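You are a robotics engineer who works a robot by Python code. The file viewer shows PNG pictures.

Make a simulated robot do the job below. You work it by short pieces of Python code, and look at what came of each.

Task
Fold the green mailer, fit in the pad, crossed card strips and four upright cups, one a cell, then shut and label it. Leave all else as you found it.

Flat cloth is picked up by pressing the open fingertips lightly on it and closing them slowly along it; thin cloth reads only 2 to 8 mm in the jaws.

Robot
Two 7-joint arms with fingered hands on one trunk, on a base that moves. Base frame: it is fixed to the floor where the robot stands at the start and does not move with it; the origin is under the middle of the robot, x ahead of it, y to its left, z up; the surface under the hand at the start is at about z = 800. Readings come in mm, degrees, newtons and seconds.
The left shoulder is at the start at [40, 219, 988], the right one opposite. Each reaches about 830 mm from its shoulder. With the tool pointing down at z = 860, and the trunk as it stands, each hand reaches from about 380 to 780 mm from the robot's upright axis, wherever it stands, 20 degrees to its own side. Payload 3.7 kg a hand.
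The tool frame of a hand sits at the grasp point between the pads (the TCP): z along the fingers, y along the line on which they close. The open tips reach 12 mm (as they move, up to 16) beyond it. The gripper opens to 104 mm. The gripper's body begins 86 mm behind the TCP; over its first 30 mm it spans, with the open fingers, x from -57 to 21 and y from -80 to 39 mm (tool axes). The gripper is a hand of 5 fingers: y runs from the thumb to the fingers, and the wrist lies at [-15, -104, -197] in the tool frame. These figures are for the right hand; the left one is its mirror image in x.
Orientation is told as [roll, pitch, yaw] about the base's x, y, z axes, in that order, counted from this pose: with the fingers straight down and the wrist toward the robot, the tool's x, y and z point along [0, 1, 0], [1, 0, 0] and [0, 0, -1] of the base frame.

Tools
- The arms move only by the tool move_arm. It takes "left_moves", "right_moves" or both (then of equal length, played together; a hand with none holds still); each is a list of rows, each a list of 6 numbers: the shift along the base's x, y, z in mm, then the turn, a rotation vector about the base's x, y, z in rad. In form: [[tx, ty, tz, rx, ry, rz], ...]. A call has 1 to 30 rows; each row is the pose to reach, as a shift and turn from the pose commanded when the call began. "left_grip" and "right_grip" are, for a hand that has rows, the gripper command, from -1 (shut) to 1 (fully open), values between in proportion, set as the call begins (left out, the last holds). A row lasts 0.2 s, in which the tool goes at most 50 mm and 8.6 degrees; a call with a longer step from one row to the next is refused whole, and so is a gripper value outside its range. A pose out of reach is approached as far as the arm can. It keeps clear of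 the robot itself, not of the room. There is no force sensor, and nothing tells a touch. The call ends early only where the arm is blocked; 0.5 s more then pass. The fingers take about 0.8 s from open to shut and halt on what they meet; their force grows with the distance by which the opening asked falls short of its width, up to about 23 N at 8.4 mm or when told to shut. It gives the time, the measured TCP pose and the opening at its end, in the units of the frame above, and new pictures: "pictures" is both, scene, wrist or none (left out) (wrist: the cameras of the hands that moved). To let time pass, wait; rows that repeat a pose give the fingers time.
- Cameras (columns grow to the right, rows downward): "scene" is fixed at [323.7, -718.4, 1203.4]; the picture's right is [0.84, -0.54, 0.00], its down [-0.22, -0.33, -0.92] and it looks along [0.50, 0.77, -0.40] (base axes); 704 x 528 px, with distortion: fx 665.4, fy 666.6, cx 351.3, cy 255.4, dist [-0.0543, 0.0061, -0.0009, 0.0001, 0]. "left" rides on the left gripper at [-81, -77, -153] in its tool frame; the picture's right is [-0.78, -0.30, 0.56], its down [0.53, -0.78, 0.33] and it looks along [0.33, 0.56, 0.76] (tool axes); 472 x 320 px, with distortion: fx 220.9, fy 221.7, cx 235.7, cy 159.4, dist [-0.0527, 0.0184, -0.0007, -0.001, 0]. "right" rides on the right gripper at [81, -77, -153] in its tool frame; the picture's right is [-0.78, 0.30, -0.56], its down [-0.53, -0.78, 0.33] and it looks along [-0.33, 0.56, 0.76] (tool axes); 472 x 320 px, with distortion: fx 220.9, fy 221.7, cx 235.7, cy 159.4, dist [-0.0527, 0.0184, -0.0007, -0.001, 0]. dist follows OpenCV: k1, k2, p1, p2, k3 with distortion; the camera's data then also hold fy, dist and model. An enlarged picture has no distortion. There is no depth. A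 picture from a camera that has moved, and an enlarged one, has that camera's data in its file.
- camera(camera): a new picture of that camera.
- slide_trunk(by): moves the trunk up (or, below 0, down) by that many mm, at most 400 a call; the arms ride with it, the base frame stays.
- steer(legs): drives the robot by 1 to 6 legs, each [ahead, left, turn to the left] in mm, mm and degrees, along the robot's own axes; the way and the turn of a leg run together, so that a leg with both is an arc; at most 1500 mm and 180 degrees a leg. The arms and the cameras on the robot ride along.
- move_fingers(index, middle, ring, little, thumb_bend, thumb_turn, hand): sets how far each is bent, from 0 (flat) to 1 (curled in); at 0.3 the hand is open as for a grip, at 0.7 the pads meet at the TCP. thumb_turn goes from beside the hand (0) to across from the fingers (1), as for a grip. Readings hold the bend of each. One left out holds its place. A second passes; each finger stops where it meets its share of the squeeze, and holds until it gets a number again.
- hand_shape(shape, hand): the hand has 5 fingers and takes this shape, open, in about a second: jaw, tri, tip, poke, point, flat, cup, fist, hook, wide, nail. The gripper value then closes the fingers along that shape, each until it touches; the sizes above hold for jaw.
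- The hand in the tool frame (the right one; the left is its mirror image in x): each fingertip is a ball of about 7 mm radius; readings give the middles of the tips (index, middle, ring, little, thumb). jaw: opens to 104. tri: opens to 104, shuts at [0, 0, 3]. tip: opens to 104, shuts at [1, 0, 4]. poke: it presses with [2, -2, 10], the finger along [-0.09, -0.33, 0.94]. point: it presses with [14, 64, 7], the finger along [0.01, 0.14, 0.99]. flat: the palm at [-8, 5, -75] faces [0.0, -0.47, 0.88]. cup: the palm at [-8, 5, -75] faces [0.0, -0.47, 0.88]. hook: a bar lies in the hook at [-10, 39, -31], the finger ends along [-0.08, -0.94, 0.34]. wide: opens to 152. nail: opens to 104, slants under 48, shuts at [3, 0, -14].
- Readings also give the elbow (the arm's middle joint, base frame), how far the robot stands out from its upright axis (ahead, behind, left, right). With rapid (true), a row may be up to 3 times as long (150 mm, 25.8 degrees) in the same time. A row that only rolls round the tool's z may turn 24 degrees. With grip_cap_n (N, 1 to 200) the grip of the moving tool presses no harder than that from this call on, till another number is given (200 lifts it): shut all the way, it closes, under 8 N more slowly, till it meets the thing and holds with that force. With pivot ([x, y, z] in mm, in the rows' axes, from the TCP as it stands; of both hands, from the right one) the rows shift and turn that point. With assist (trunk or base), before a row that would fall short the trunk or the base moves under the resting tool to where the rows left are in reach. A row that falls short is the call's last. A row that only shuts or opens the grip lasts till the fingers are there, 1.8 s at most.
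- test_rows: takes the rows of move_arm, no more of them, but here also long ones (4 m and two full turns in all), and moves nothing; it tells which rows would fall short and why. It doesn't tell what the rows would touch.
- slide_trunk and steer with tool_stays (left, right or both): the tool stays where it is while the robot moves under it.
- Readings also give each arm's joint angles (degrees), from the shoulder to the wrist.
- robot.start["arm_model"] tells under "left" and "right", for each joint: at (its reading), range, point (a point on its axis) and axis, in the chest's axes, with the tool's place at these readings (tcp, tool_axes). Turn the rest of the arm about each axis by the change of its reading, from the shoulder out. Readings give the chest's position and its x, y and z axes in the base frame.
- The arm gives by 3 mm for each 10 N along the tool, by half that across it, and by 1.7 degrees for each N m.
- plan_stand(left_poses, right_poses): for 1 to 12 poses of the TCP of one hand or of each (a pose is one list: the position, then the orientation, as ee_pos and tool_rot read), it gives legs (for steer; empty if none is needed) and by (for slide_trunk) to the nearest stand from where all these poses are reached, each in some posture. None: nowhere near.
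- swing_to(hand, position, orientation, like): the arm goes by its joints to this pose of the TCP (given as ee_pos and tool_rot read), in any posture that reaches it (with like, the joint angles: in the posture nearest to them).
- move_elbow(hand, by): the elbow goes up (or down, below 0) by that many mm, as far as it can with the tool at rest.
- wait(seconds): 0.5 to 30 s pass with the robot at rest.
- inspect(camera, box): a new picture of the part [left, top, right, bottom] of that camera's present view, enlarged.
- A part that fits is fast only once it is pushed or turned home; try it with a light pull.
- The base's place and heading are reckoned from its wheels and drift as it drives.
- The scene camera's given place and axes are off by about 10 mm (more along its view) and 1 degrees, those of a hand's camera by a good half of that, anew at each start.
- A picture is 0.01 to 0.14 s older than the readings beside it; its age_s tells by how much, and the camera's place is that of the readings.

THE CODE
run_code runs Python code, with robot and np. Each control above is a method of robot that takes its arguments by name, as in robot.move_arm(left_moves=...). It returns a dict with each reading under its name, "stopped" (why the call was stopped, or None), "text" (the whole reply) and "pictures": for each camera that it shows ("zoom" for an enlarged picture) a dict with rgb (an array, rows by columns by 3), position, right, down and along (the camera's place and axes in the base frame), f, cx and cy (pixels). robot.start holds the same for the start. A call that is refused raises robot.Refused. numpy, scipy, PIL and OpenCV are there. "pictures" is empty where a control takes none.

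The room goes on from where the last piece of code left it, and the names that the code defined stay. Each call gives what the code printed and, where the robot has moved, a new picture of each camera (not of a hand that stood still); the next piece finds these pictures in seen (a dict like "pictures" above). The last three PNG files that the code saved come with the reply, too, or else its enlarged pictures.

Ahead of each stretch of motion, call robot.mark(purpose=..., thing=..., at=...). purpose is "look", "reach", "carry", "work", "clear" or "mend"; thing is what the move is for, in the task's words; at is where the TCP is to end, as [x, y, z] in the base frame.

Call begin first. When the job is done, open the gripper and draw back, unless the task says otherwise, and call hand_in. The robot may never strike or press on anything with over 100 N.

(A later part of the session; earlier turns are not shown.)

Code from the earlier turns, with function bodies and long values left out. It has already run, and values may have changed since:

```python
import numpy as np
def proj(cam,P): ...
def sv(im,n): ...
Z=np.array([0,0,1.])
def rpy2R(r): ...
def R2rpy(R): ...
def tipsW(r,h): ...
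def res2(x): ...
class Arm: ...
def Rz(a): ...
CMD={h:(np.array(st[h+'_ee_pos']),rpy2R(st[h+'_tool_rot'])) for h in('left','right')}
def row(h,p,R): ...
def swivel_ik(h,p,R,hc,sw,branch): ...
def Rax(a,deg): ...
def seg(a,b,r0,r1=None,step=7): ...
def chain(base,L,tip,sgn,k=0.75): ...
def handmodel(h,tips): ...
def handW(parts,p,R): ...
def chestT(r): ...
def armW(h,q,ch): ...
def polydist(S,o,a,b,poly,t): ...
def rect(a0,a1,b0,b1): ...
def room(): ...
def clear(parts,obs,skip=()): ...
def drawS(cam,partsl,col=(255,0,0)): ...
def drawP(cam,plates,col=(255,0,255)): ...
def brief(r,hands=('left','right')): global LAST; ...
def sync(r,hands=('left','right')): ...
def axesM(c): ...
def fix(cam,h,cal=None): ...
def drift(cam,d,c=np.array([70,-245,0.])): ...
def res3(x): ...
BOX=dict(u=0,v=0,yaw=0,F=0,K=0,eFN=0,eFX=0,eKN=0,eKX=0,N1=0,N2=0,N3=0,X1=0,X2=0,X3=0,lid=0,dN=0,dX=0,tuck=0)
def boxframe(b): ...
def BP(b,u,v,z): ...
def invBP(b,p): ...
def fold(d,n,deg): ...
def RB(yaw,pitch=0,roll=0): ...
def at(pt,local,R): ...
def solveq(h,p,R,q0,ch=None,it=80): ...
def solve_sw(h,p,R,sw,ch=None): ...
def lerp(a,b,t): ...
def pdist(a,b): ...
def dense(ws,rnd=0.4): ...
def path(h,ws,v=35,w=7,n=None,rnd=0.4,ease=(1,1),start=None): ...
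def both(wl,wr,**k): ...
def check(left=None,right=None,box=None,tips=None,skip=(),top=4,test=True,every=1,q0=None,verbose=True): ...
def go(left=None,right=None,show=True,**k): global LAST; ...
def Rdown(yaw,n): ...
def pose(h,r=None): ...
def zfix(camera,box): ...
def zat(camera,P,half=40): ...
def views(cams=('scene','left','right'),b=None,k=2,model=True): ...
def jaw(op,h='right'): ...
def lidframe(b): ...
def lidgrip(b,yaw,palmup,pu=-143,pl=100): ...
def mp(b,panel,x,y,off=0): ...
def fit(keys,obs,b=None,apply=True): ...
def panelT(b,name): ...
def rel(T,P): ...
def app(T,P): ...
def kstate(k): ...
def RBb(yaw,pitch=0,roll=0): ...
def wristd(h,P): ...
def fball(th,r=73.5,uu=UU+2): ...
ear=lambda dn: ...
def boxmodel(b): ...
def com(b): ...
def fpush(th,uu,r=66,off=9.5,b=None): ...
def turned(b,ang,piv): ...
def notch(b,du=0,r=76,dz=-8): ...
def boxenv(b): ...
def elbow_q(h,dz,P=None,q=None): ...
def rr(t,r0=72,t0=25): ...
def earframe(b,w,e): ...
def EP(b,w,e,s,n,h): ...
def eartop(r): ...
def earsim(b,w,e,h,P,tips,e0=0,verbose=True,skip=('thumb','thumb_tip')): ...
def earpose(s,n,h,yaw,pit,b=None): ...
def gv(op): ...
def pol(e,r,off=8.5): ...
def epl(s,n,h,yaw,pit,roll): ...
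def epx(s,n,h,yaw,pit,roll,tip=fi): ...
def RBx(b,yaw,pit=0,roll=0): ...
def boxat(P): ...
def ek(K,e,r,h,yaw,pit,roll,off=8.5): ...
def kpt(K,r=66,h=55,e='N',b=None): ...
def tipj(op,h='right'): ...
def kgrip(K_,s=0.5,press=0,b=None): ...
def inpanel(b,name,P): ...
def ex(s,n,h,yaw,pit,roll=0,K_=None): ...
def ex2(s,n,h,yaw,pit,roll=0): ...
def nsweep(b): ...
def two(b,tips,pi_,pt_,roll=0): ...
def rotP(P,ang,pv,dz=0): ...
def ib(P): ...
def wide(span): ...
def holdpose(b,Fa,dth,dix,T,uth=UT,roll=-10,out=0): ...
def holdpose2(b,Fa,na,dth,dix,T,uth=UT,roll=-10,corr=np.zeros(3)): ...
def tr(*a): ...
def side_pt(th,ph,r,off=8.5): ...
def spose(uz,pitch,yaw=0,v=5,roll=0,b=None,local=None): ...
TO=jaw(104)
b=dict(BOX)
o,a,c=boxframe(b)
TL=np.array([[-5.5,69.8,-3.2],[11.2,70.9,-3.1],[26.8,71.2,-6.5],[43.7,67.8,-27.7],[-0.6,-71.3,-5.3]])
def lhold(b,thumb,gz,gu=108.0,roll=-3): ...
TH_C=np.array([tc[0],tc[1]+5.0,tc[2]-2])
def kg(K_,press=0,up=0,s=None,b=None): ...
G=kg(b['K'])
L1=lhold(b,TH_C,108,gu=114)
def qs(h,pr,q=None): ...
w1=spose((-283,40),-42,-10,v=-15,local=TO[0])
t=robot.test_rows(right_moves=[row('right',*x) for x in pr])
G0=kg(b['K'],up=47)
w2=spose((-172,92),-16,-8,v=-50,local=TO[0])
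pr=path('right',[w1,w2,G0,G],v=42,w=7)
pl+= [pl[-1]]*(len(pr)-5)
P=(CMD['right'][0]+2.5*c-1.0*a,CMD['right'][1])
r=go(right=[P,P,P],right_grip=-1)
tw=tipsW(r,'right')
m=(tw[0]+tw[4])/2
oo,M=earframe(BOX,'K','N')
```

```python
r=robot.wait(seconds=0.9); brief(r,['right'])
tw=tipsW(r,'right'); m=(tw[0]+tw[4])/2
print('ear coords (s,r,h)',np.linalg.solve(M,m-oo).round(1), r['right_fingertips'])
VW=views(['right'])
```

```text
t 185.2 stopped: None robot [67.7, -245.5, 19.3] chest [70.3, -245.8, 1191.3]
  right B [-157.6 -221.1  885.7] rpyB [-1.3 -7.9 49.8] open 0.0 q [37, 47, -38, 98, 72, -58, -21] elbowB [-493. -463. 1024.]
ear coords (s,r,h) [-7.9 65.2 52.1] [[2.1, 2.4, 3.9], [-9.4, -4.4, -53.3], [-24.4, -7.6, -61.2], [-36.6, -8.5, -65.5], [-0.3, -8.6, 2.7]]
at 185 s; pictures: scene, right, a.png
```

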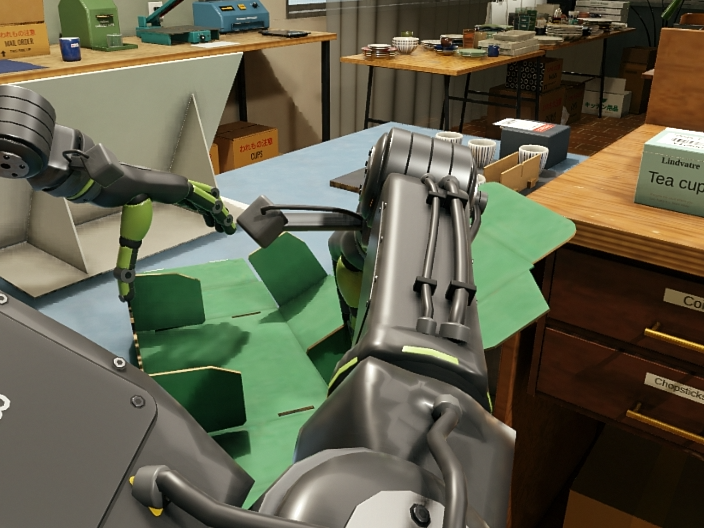

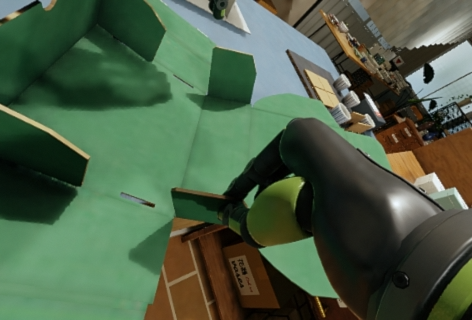

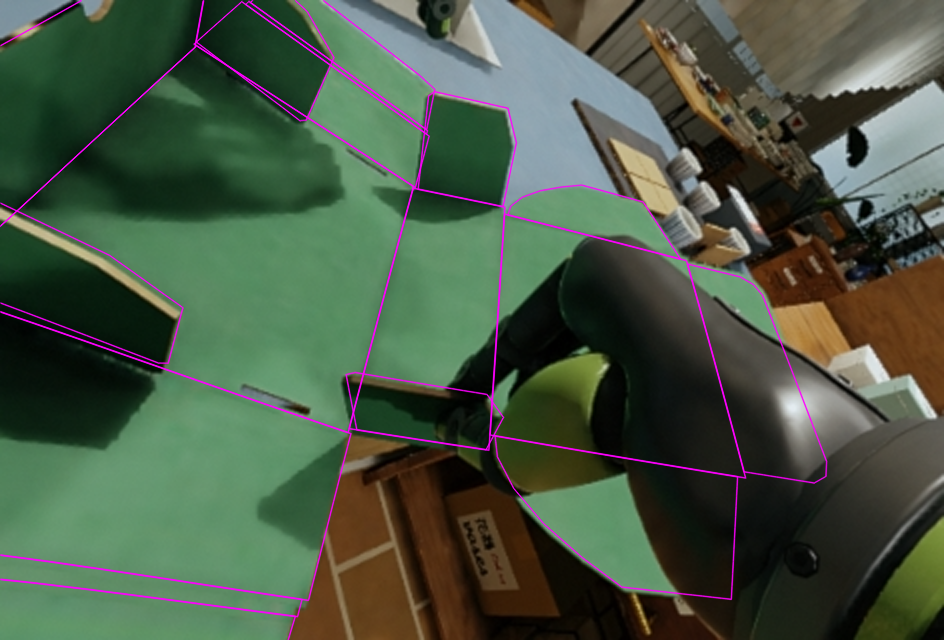

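```python
PRr,PRh=65.2,52.1; PC=np.array([0.9,-3.1,3.3])
def kg2(K_,s,press,b=None):
    b=dict(b or BOX,K=K_); f=1-press/np.hypot(PRr,PRh)
    return at(EP(b,'K','N',s,PRr*f,PRh*f),PC,RB(b['yaw']-10+(K_-15)*0.03,-8,-(K_-15)*0.12))
off0=CMD['right'][0]-np.array(LAST['right_ee_pos'])
spec=((33,-6,1.0),(42,-3,2),(52,-1,2),(62,0,1.8),(72,0.5,1.5),(80,0.5,1.2),(86,0.5,1.0),(89.5,0.5,0.8),(91,0.5,0.8))
ws=[kg2(*s_) for s_ in spec]
ws=[(p+off0*(1-0.05*i),R) for i,(p,R) in enumerate(ws)]
check(right=ws,box=[dict(BOX,K=s_[0]) for s_ in spec],top=4,skip=('eKN',('thumb_tip','F'),('thumb','F')))
robot.mark(purpose='work',thing='green mailer, back wall',at=ws[-1][0].round().tolist())
r=go(right=ws)
print([ib(t).tolist() for t in tipsW(r,'left')]); print([ib(t).tolist() for t in tipsW(r,'right')])
BOX.update(K=91,eKN=90.5)
VW=views()
```

```text
9 rows; closest: [(12.0, 'l:index_tip', 'eKX', 3), (15.5, 'r:thumb', 'eFN', 8), (17.4, 'l:index', 'eKX', 3), (17.4, 'l:middle_tip', 'eKX', 3)]
  arm: [(91.2, 'l:cam', 'r:cam', 4), (98.0, 'l:cam', 'r:palm', 7)]
   right q [26, 48, -42, 116, 48, -54, -5] elbow [-528. -465.  998.]
   ['every row is in reach']
t 187.5 stopped: None robot [67.7, -245.5, 19.3] chest [70.0, -246.1, 1191.3]
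  right B [-227.2 -173.7  855.1] rpyB [-9.  -7.9 51.2] open 0.0 q [26, 48, -41, 117, 48, -54, -5] elbowB [-533. -466. 1001.]
   right lag [-1.9 -3.7  0.7] deg 0.3 tipsB [[-226.2, -170.3, 851.3], [-233.8, -181.2, 913.6], [-223.7, -193.0, 922.6], [-216.4, -201.5, 928.1], [-230.6, -181.4, 852.1]]
[[104.9, -34.2, 116.6], [120.5, -26.2, 114.1], [134.1, -18.1, 116.7], [145.8, -2.5, 135.7], [41.1, 88.8, 85.7]]
[[-102.1, -19.0, 52.6], [-115.4, -18.1, 114.9], [-120.3, -32.8, 123.9], [-123.8, -43.4, 129.4], [-113.9, -20.9, 53.4]]
at 188 s; pictures: scene, right, a.png, b.png, c.png
```

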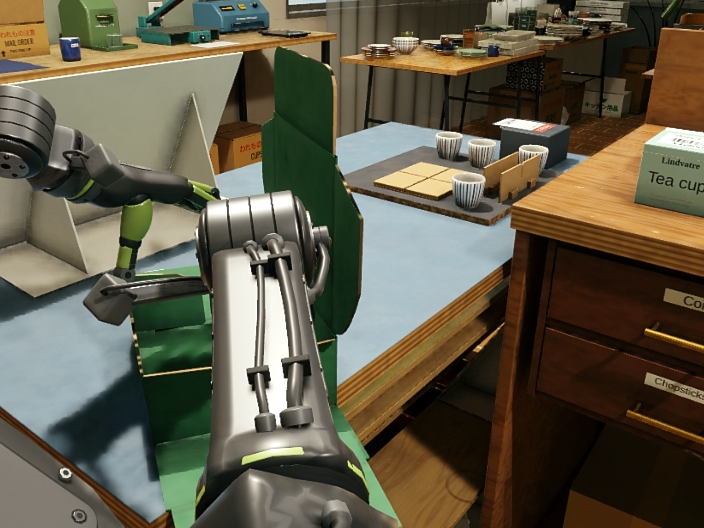

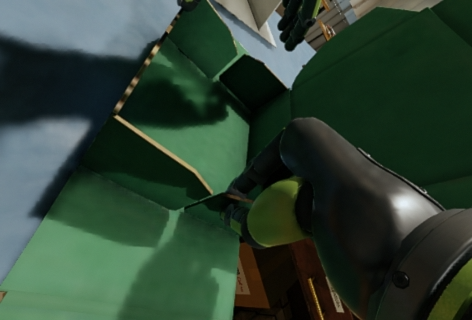

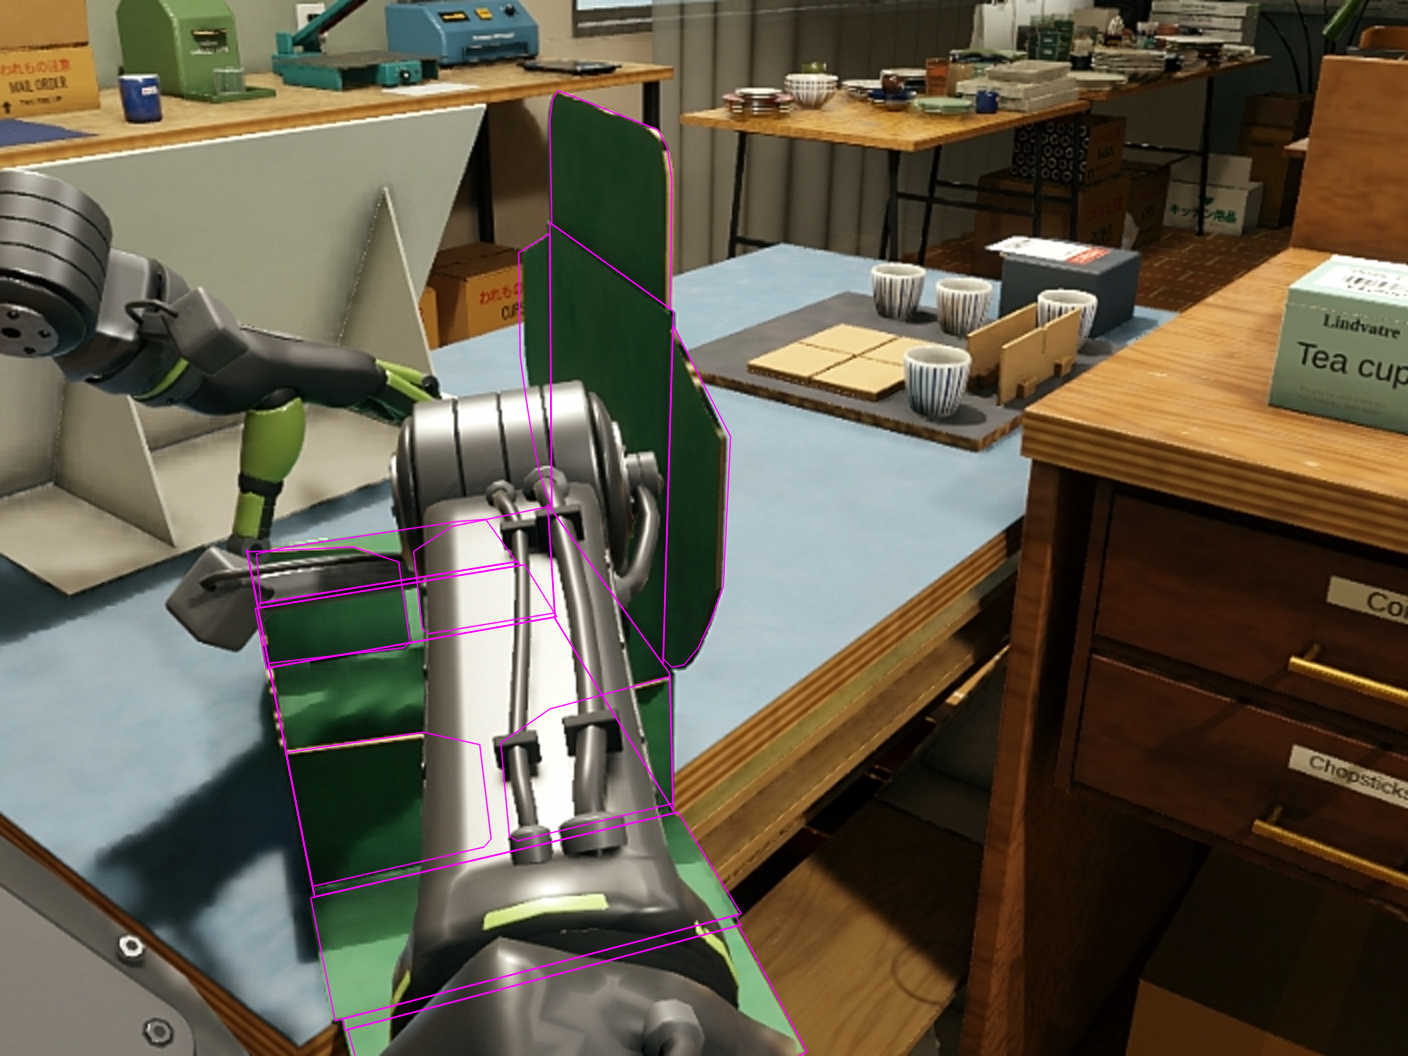

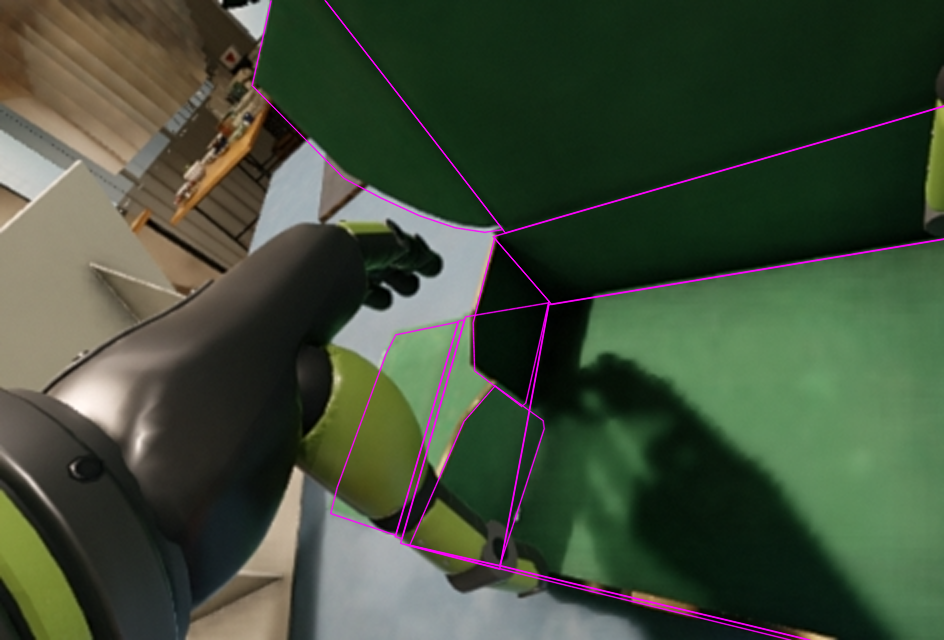

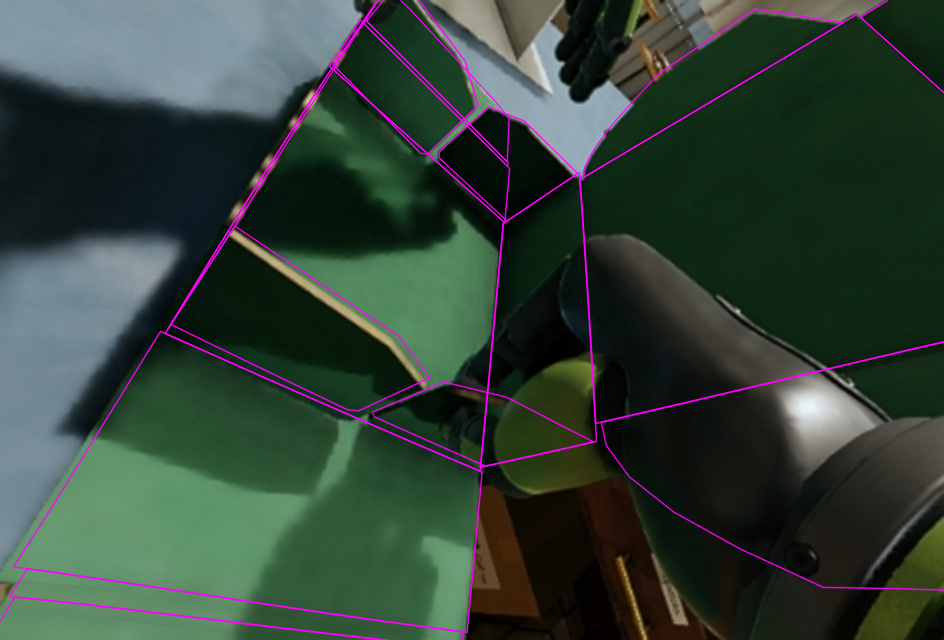

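```python
b=dict(BOX)
TH_C2=TH_C+[0,-1.6,0]
L2a=lhold(b,TH_C2,76,gu=107.6); L2=lhold(b,TH_C2,70,gu=107.6)
pl=path('left',[L2a],n=3)+[L2]
robot.mark(purpose='work',thing='green mailer, back wall ear',at=L2[0].round().tolist())
r=go(left=pl)
print([ib(t).tolist() for t in tipsW(r,'left')], r['left_fingertips'])
pi_=(tipsW(LAST,'left')[0]+tipsW(LAST,'left')[1])/2
z1=zat('right',pi_,50); z2=zat('left',pi_,45)
sv(z1['rgb'],'a.png'); sv(z2['rgb'],'b.png')
print(proj(z1,tipsW(LAST,'left')[0]),proj(z2,tipsW(LAST,'left')[0]),proj(z1,mp(b,'eKX',58,72.7)),proj(z2,mp(b,'eKX',58,72.7)))
```

```text
t 188.8 stopped: None robot [67.7, -245.5, 19.3] chest [69.3, -246.4, 1190.4]
  left B [-171.3    2.7  876.7] rpyB [-3.1  1.7 -4.8] open 128.2 q [44, 16, -53, 101, 20, -89, 52] elbowB [-415.  272.  976.]
   left lag [ 0.7 -0.   8.7] deg 0.3 tipsB [[-100.1, -8.2, 879.7], [-99.7, 8.0, 877.1], [-98.0, 23.7, 879.6], [-98.8, 42.1, 899.5], [-242.8, 8.4, 885.0]]
[[101.8, -44.0, 81.0], [115.9, -36.0, 78.4], [130.2, -29.4, 80.9], [145.5, -19.3, 100.8], [42.7, 87.0, 86.3]] [[-5.1, 71.8, -4.9], [11.2, 70.9, -3.1], [26.8, 71.2, -6.5], [43.9, 68.2, -27.2], [-0.7, -71.9, -6.1]]
[246.43804506 185.92430156] [262.90627575 132.01620996] [177.83146116 142.30224244] [251.8738928  232.79911297]
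at 189 s; pictures: scene, left, a.png, b.png
```

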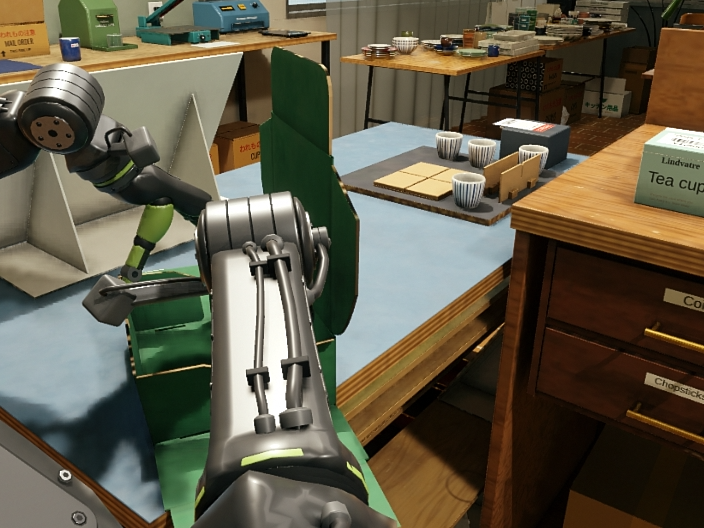

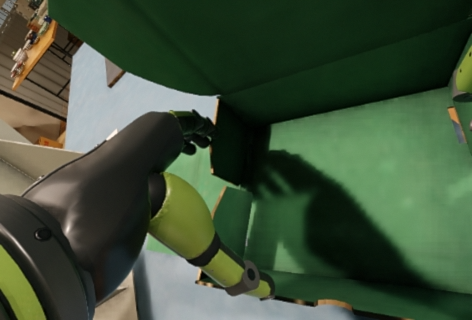

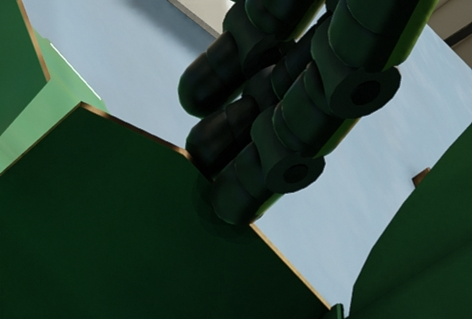

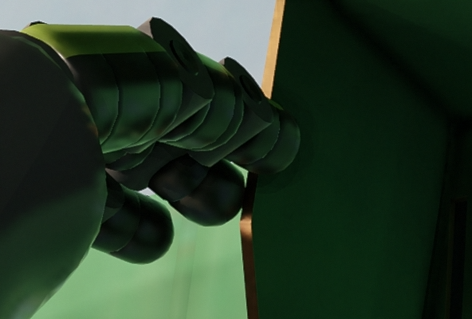

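```python
VW=views()
```

```text
at 189 s; pictures: a.png, b.png, c.png
```

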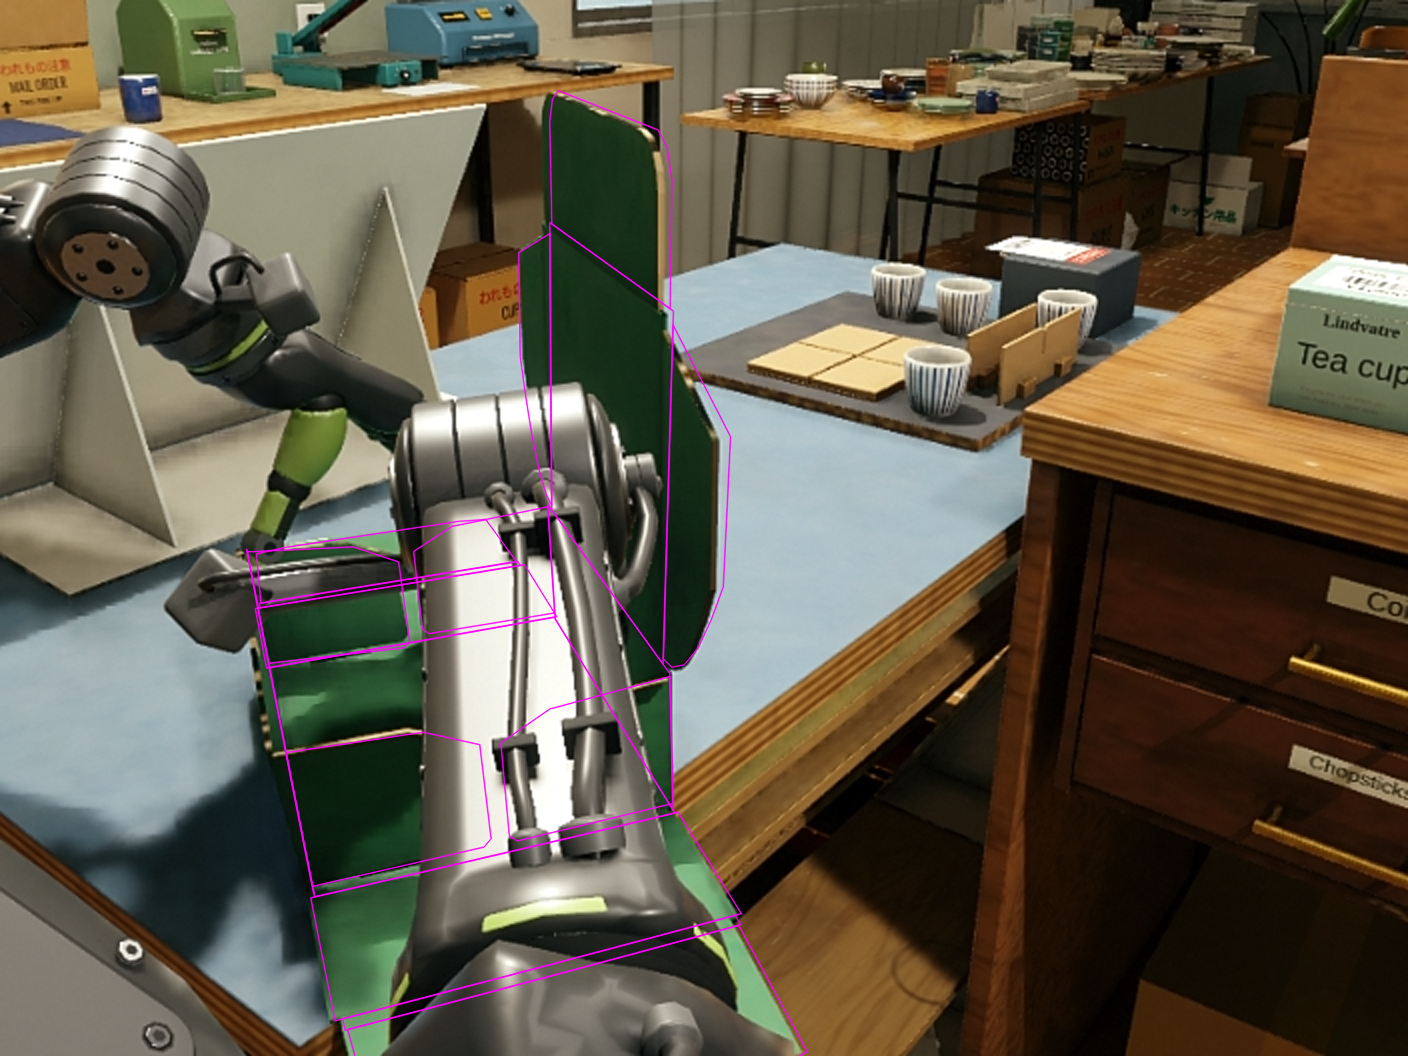

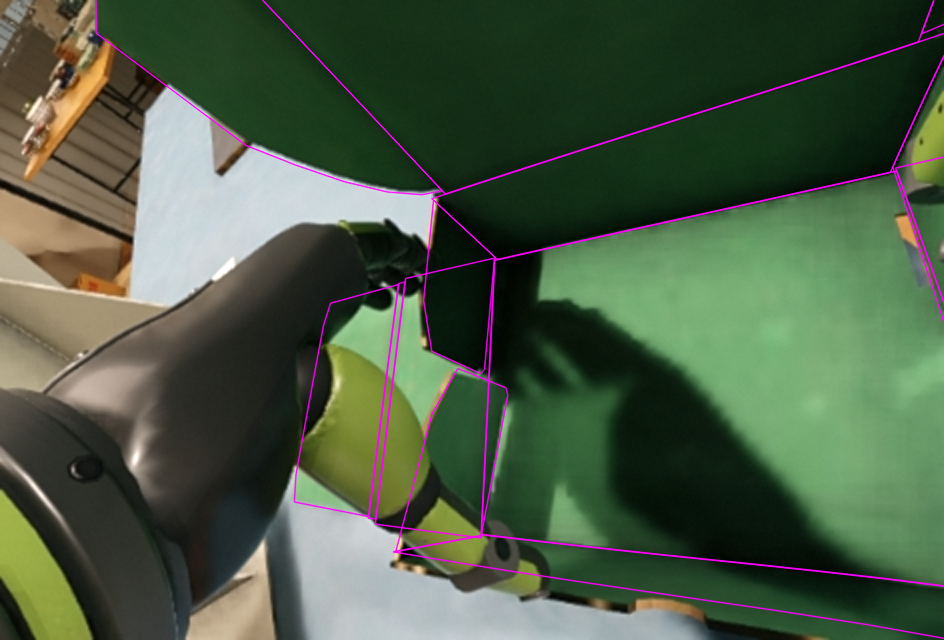

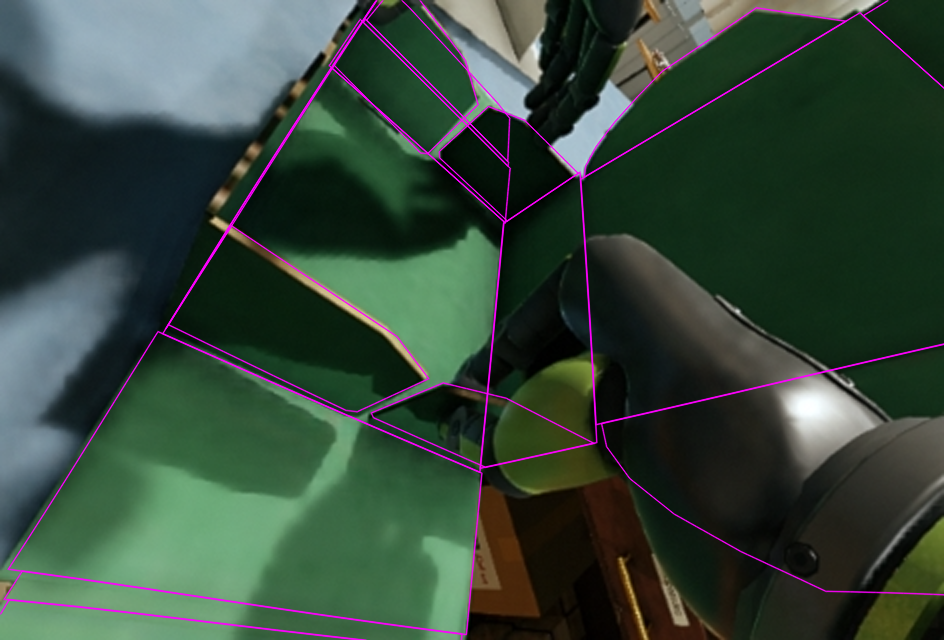

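```python
S,L,Rr=VW['scene'],VW['left'],VW['right']
obs=[(S,2,(270,755),('F',-105,78,0)),(Rr,2,(207,216),('F',-105,78,0)),(L,2,(392,568),('F',105,78,0)),(L,2,(668,613),('F',0,70,0))][:3]+[
(L,2,(425,348),('eKX',81.7,60.3,0)),(L,2,(434,199),('K',105,78,0)),(Rr,2,(489,107),('eKX',81.7,60.3,0)),(Rr,2,(393,336),('eFN',58,72.7,0)),(Rr,2,(370,416),('eKN',81.7,6,0)),(S,2,(663,312),('lid',-96,170,0))]
b=fit(['F','K','eKX','eFN','eKN','lid'],obs,apply=False)
pt=tipsW(LAST,'left')[4]
z1=zat('right',pt,40); z2=zat('left',pt,40); z3=zat('scene',pt,50)
sv(drawP(z1,boxmodel(b))['rgb'],'a.png'); sv(drawP(z2,boxmodel(b))['rgb'],'b.png'); sv(z3['rgb'],'c.png')
print(proj(z1,pt),proj(z2,pt),proj(z3,pt))
```

```text
{'F': 83.7, 'K': 90.4, 'eKX': 85.3, 'eFN': 83.7, 'eKN': 89.6, 'lid': -0.7} res mm [1.  1.8 0.5 1.3 1.7 1.8 2.2 0.5 0.3]
[238.63184649   4.94238009] [233.94897145 179.4286309 ] [355.29797648 263.24751411]
at 189 s; pictures: a.png, b.png, c.png
```

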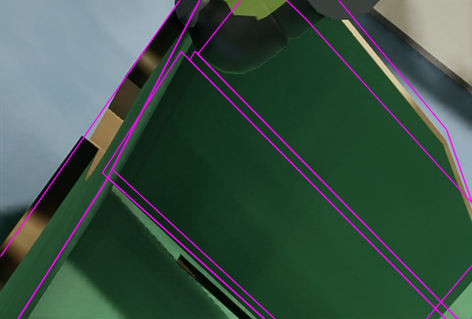

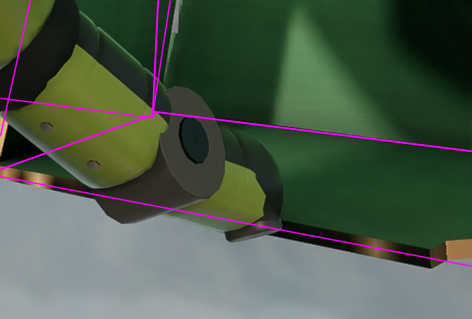

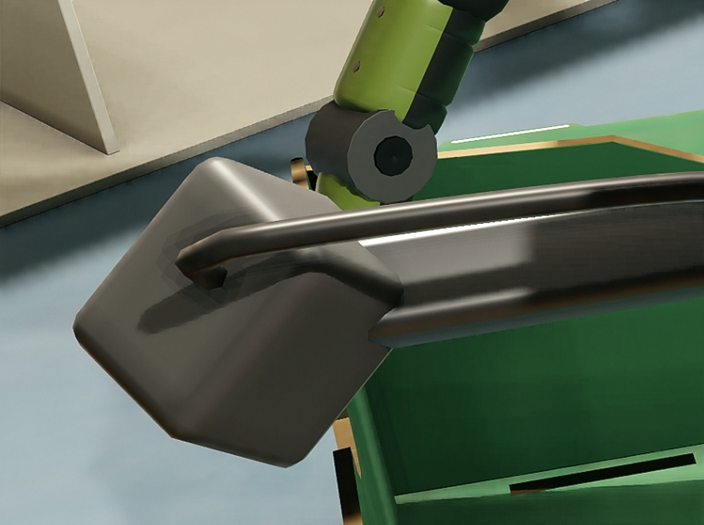

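```python
BOX.update(F=83.7,K=90.6,eKX=85.3,eFN=84,eKN=89.6,lid=-1)
p,R=CMD['left']
ws=[(p-2.5*c+0.3*Z,R),(p-5.0*c+0.5*Z,R)]
robot.mark(purpose='work',thing='green mailer, front wall',at=ws[-1][0].round().tolist())
r=go(left=ws)
print([ib(t).tolist() for t in tipsW(r,'left')], r['left_fingertips'])
BOX['F']=87.5
VW=views(['right','left'])
z2=zat('left',tipsW(LAST,'left')[4],40); sv(drawP(z2,boxmodel(BOX))['rgb'],'c.png')
```

```text
t 189.7 stopped: None robot [67.7, -245.5, 19.3] chest [69.2, -246.5, 1190.5]
  left B [-1.677e+02 -2.000e-01  8.784e+02] rpyB [-3.2  1.6 -5. ] open 128.6 q [44, 15, -53, 100, 20, -89, 52] elbowB [-409.  266.  975.]
   left lag [-0.  -0.4  9.9] deg 0.3 tipsB [[-98.5, -12.2, 879.8], [-96.0, 4.8, 878.9], [-94.3, 20.5, 881.4], [-95.1, 38.9, 901.2], [-239.2, 4.8, 886.6]]
[[99.1, -47.4, 81.1], [115.0, -40.8, 80.2], [129.4, -34.2, 82.7], [144.7, -24.1, 102.5], [41.5, 82.1, 87.9]] [[-6.0, 69.9, -3.0], [11.2, 70.9, -3.1], [26.8, 71.2, -6.5], [43.9, 68.2, -27.2], [-1.6, -71.9, -6.1]]
at 190 s; pictures: scene, left, a.png, b.png, c.png
```

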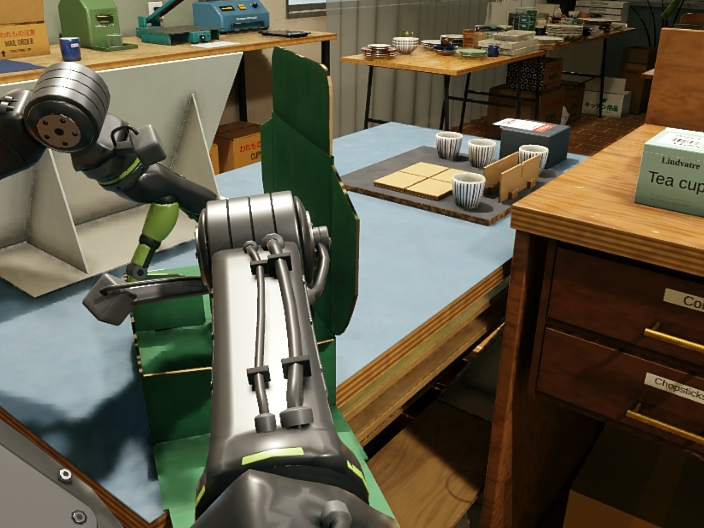

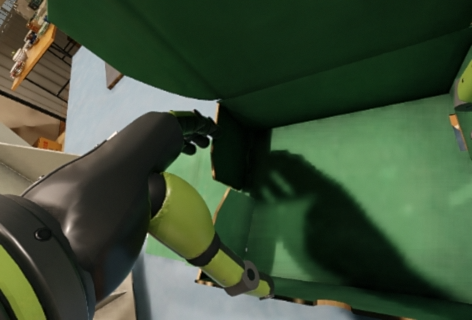

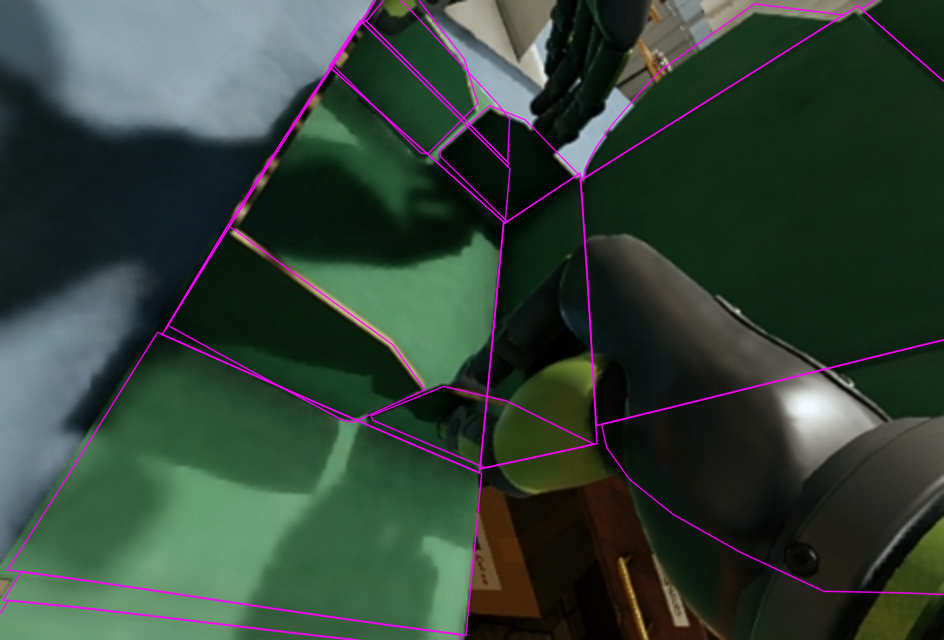

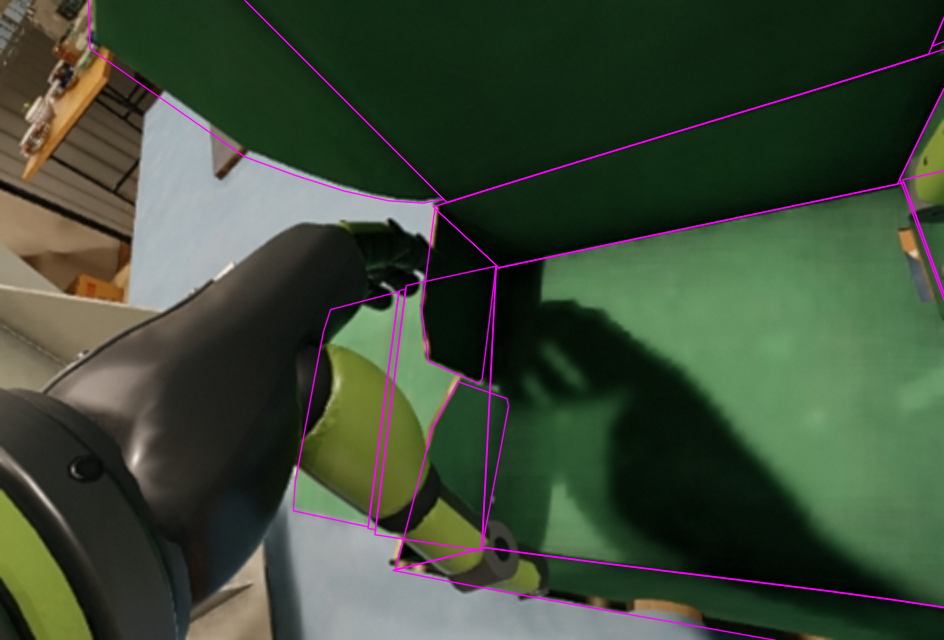

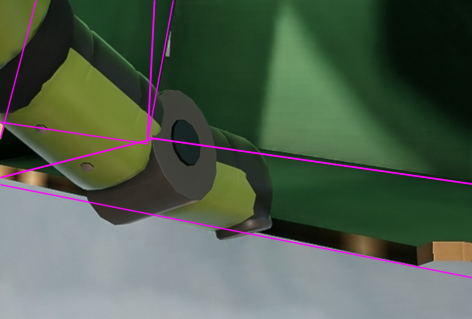

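```python
BOX['F']=88.3
p0,R0=CMD['right']
w1=(p0+46*Z-6*a+3*c,R0)
pr=[(p0+5*Z,R0),(p0+28*Z-2*a+1*c,R0),w1]
robot.mark(purpose='clear',thing='green mailer, back wall ear',at=w1[0].round().tolist())
r=go(right=pr,right_grip=gv(46))
print([ib(t).tolist() for t in tipsW(r,'left')], r['left_fingertips'])
BOX['K']=89
VW=views()
```

```text
t 191.1 stopped: None robot [67.7, -245.5, 19.3] chest [69.6, -246.3, 1190.4]
  right B [-232.7 -173.8  900.6] rpyB [-9.1 -7.9 51.4] open 43.5 q [30, 50, -39, 122, 52, -60, -2] elbowB [-519. -475. 1015.]
   right lag [-1.7 -0.2  0.2] deg 0.1 tipsB [[-213.2, -150.8, 901.2], [-240.0, -184.4, 951.7], [-230.2, -195.1, 961.4], [-223.7, -203.0, 969.5], [-250.5, -197.8, 893.6]]
[[99.4, -48.0, 81.5], [115.2, -40.8, 78.7], [129.6, -34.3, 81.2], [144.9, -24.1, 101.0], [43.0, 82.4, 85.4]] [[-6.3, 70.4, -4.9], [11.2, 70.9, -3.1], [26.8, 71.2, -6.5], [43.9, 68.2, -27.2], [-0.2, -71.6, -5.4]]
at 191 s; pictures: scene, right, a.png, b.png, c.png
```

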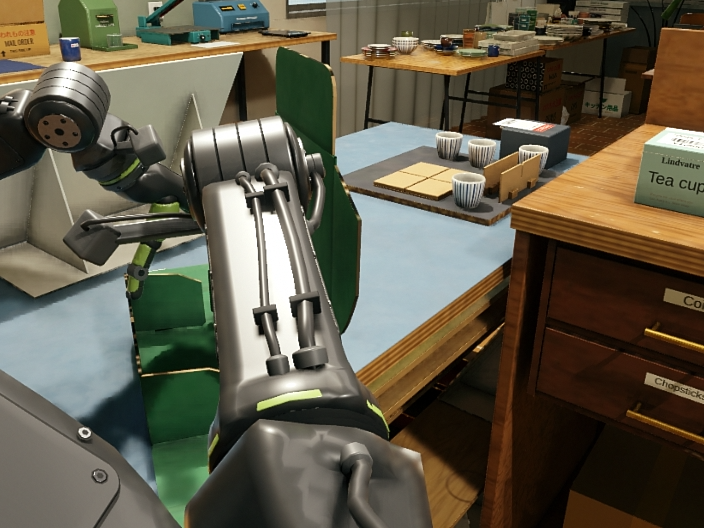

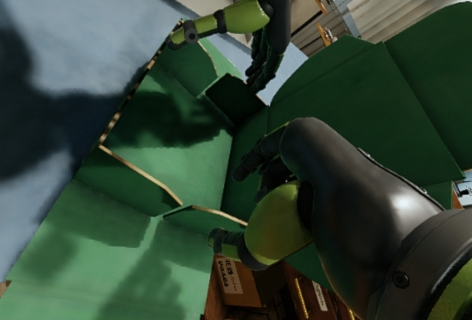

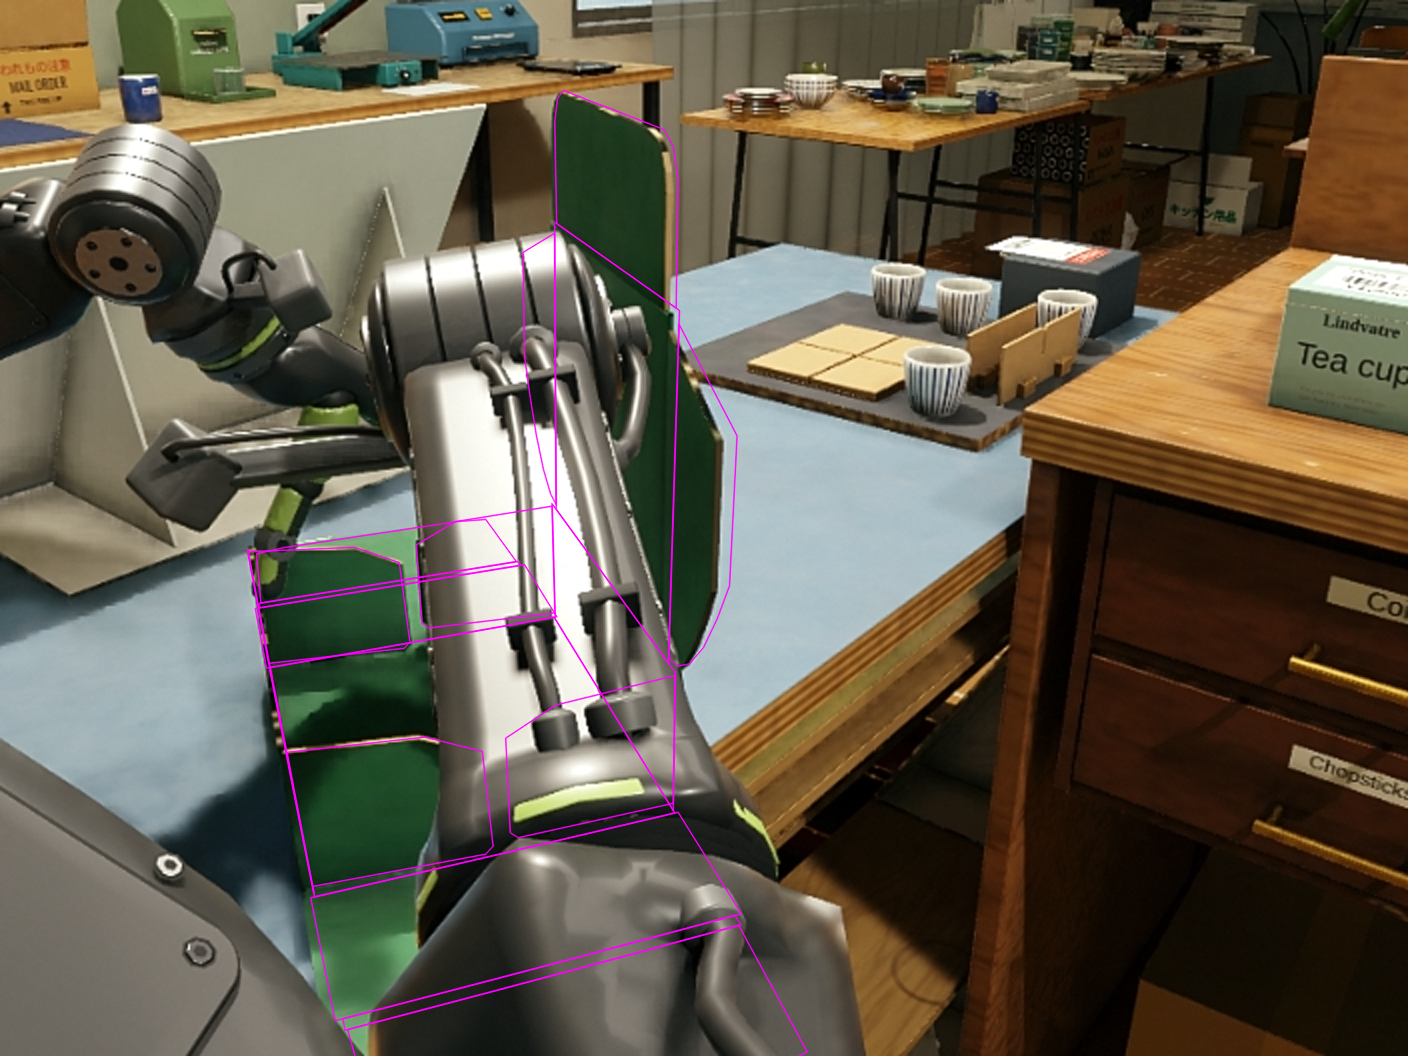

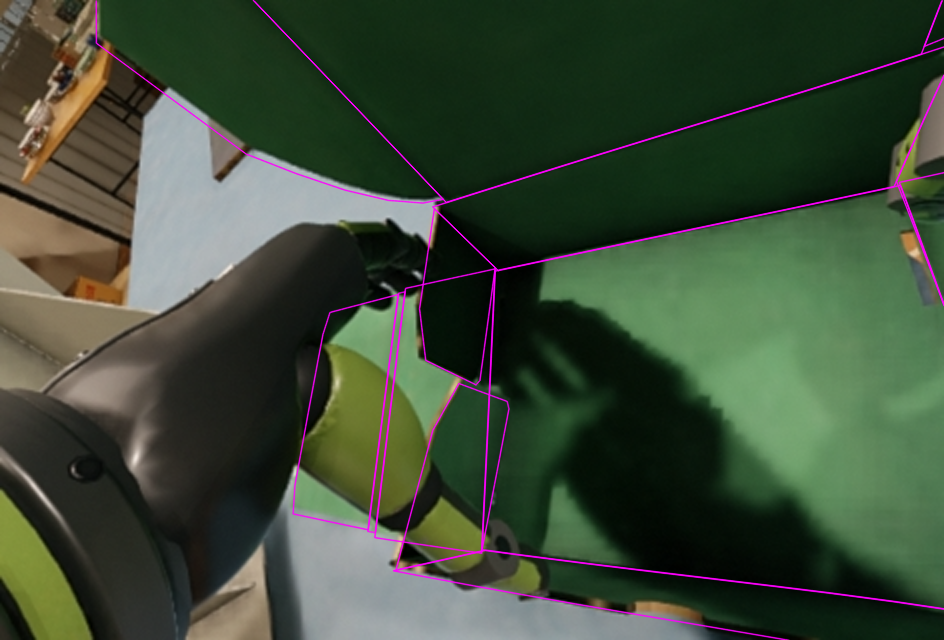

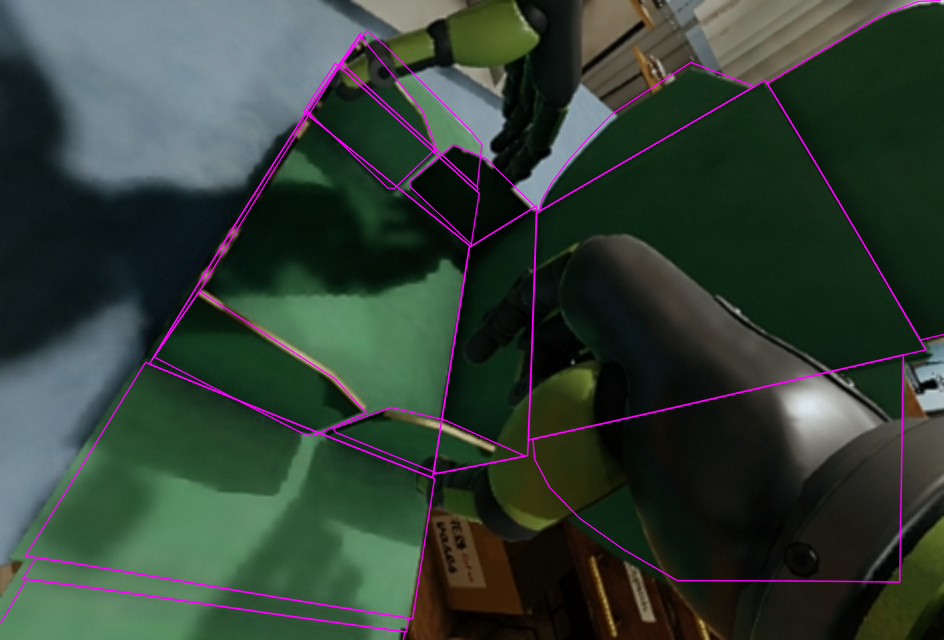

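```python
z1=zat('scene',mp(BOX,'dN',40,100),130); z2=zat('scene',mp(BOX,'lid',0,200),110)
sv(drawP(z1,boxmodel(BOX))['rgb'],'a.png'); sv(drawP(z2,boxmodel(BOX))['rgb'],'b.png')
z3=zat('right',mp(BOX,'eKN',60,30),90); sv(drawP(z3,boxmodel(BOX))['rgb'],'c.png')
```

```text
at 191 s; pictures: a.png, b.png, c.png
```

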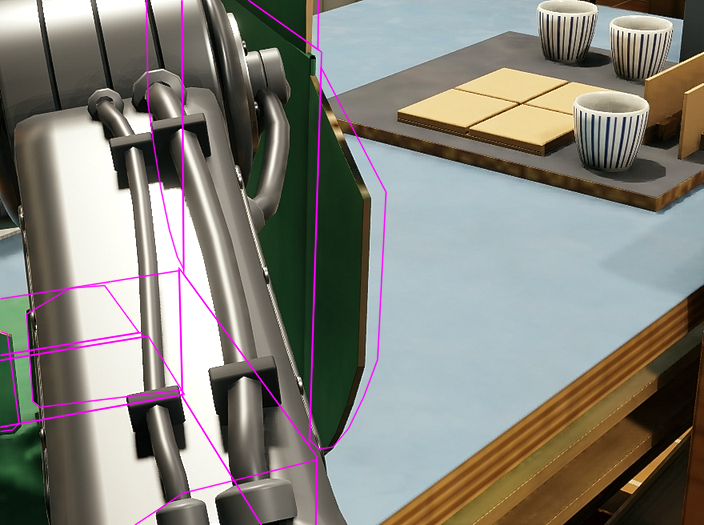

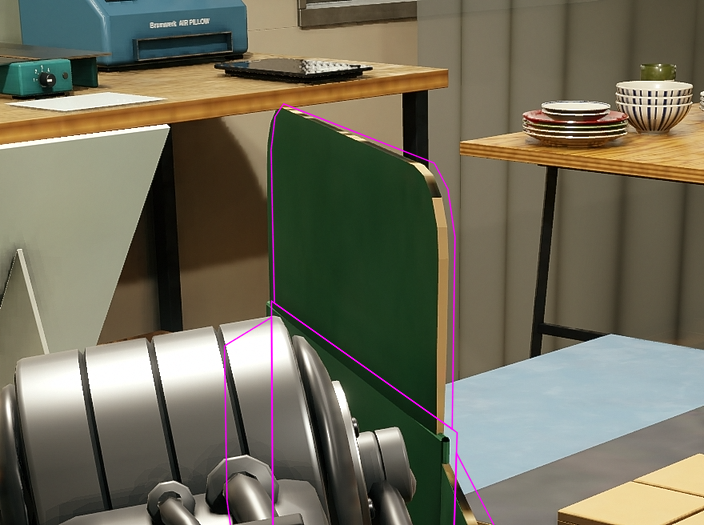

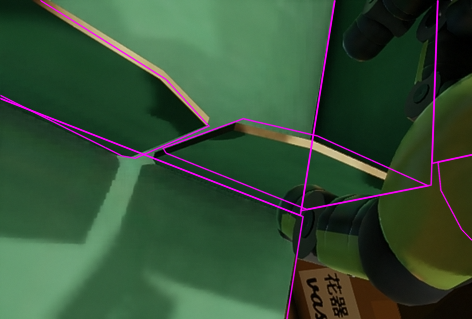

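```python
S,L,Rr=VW['scene'],VW['left'],VW['right']
obs=[(z1,1,(366,196),('dN',69.5,138.5,0)),(z1,1,(361,361),('dN',69.5,74,0)),(z2,1,(446,436),('lid',-96,170,0)),(z2,1,(269,302),('lid',96,170,0)),(z2,1,(441,199),('tuck',-92,54,0)),
(z3,1,(239,127),('eKN',81.7,60.3,0)),(z3,1,(314,142),('eKN',58,72.7,0)),(z3,1,(165,75),('eFN',58,72.7,0)),(z3,1,(207,121),('eFN',81.7,60.3,0)),
(S,2,(280,751),('F',-105,78,0)),(Rr,2,(197,291),('F',-105,78,0)),(L,2,(393,563),('F',105,78,0)),(L,2,(434,206),('K',105,78,0)),(L,2,(422,356),('eKX',81.7,60.3,0)),(Rr,2,(9,557),('N1',78.7,88,0)),(Rr,2,(691,67),('dX',69.5,138.5,0))]
b=fit(['u','v','yaw','F','K','eKX','eFN','eKN','lid','dN'],obs,apply=False)
for p in (('dN',69.5,74),('dN',28,15),('dN',0,3),('K',-105,78),('dN',58,53)): print(p,invBP(b,mp(b,*p,1.5)).round(1))
```

```text
{'u': -191.7, 'v': -73.3, 'yaw': 58.4, 'F': 89.6, 'K': 88.2, 'eKX': 83.4, 'eFN': 86.2, 'eKN': 87.7, 'lid': 0.5, 'dN': 4.6} res mm [ 0.2  1.3  0.7  0.4 10.9  0.3  0.2  0.7  0.9  1.8  1.1  0.9  1.6  0.5
  1.6  2.4]
('dN', 69.5, 74) [-165.2  -83.4  153.8]
('dN', 28, 15) [-123.8  -85.3   94.7]
('dN', 0, 3) [-95.9 -87.3  82.7]
('K', -105, 78) [-105.   -87.2   79.5]
('dN', 58, 53) [-153.7  -83.8  132.8]
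at 191 s; pictures: none, as the robot has not moved
```

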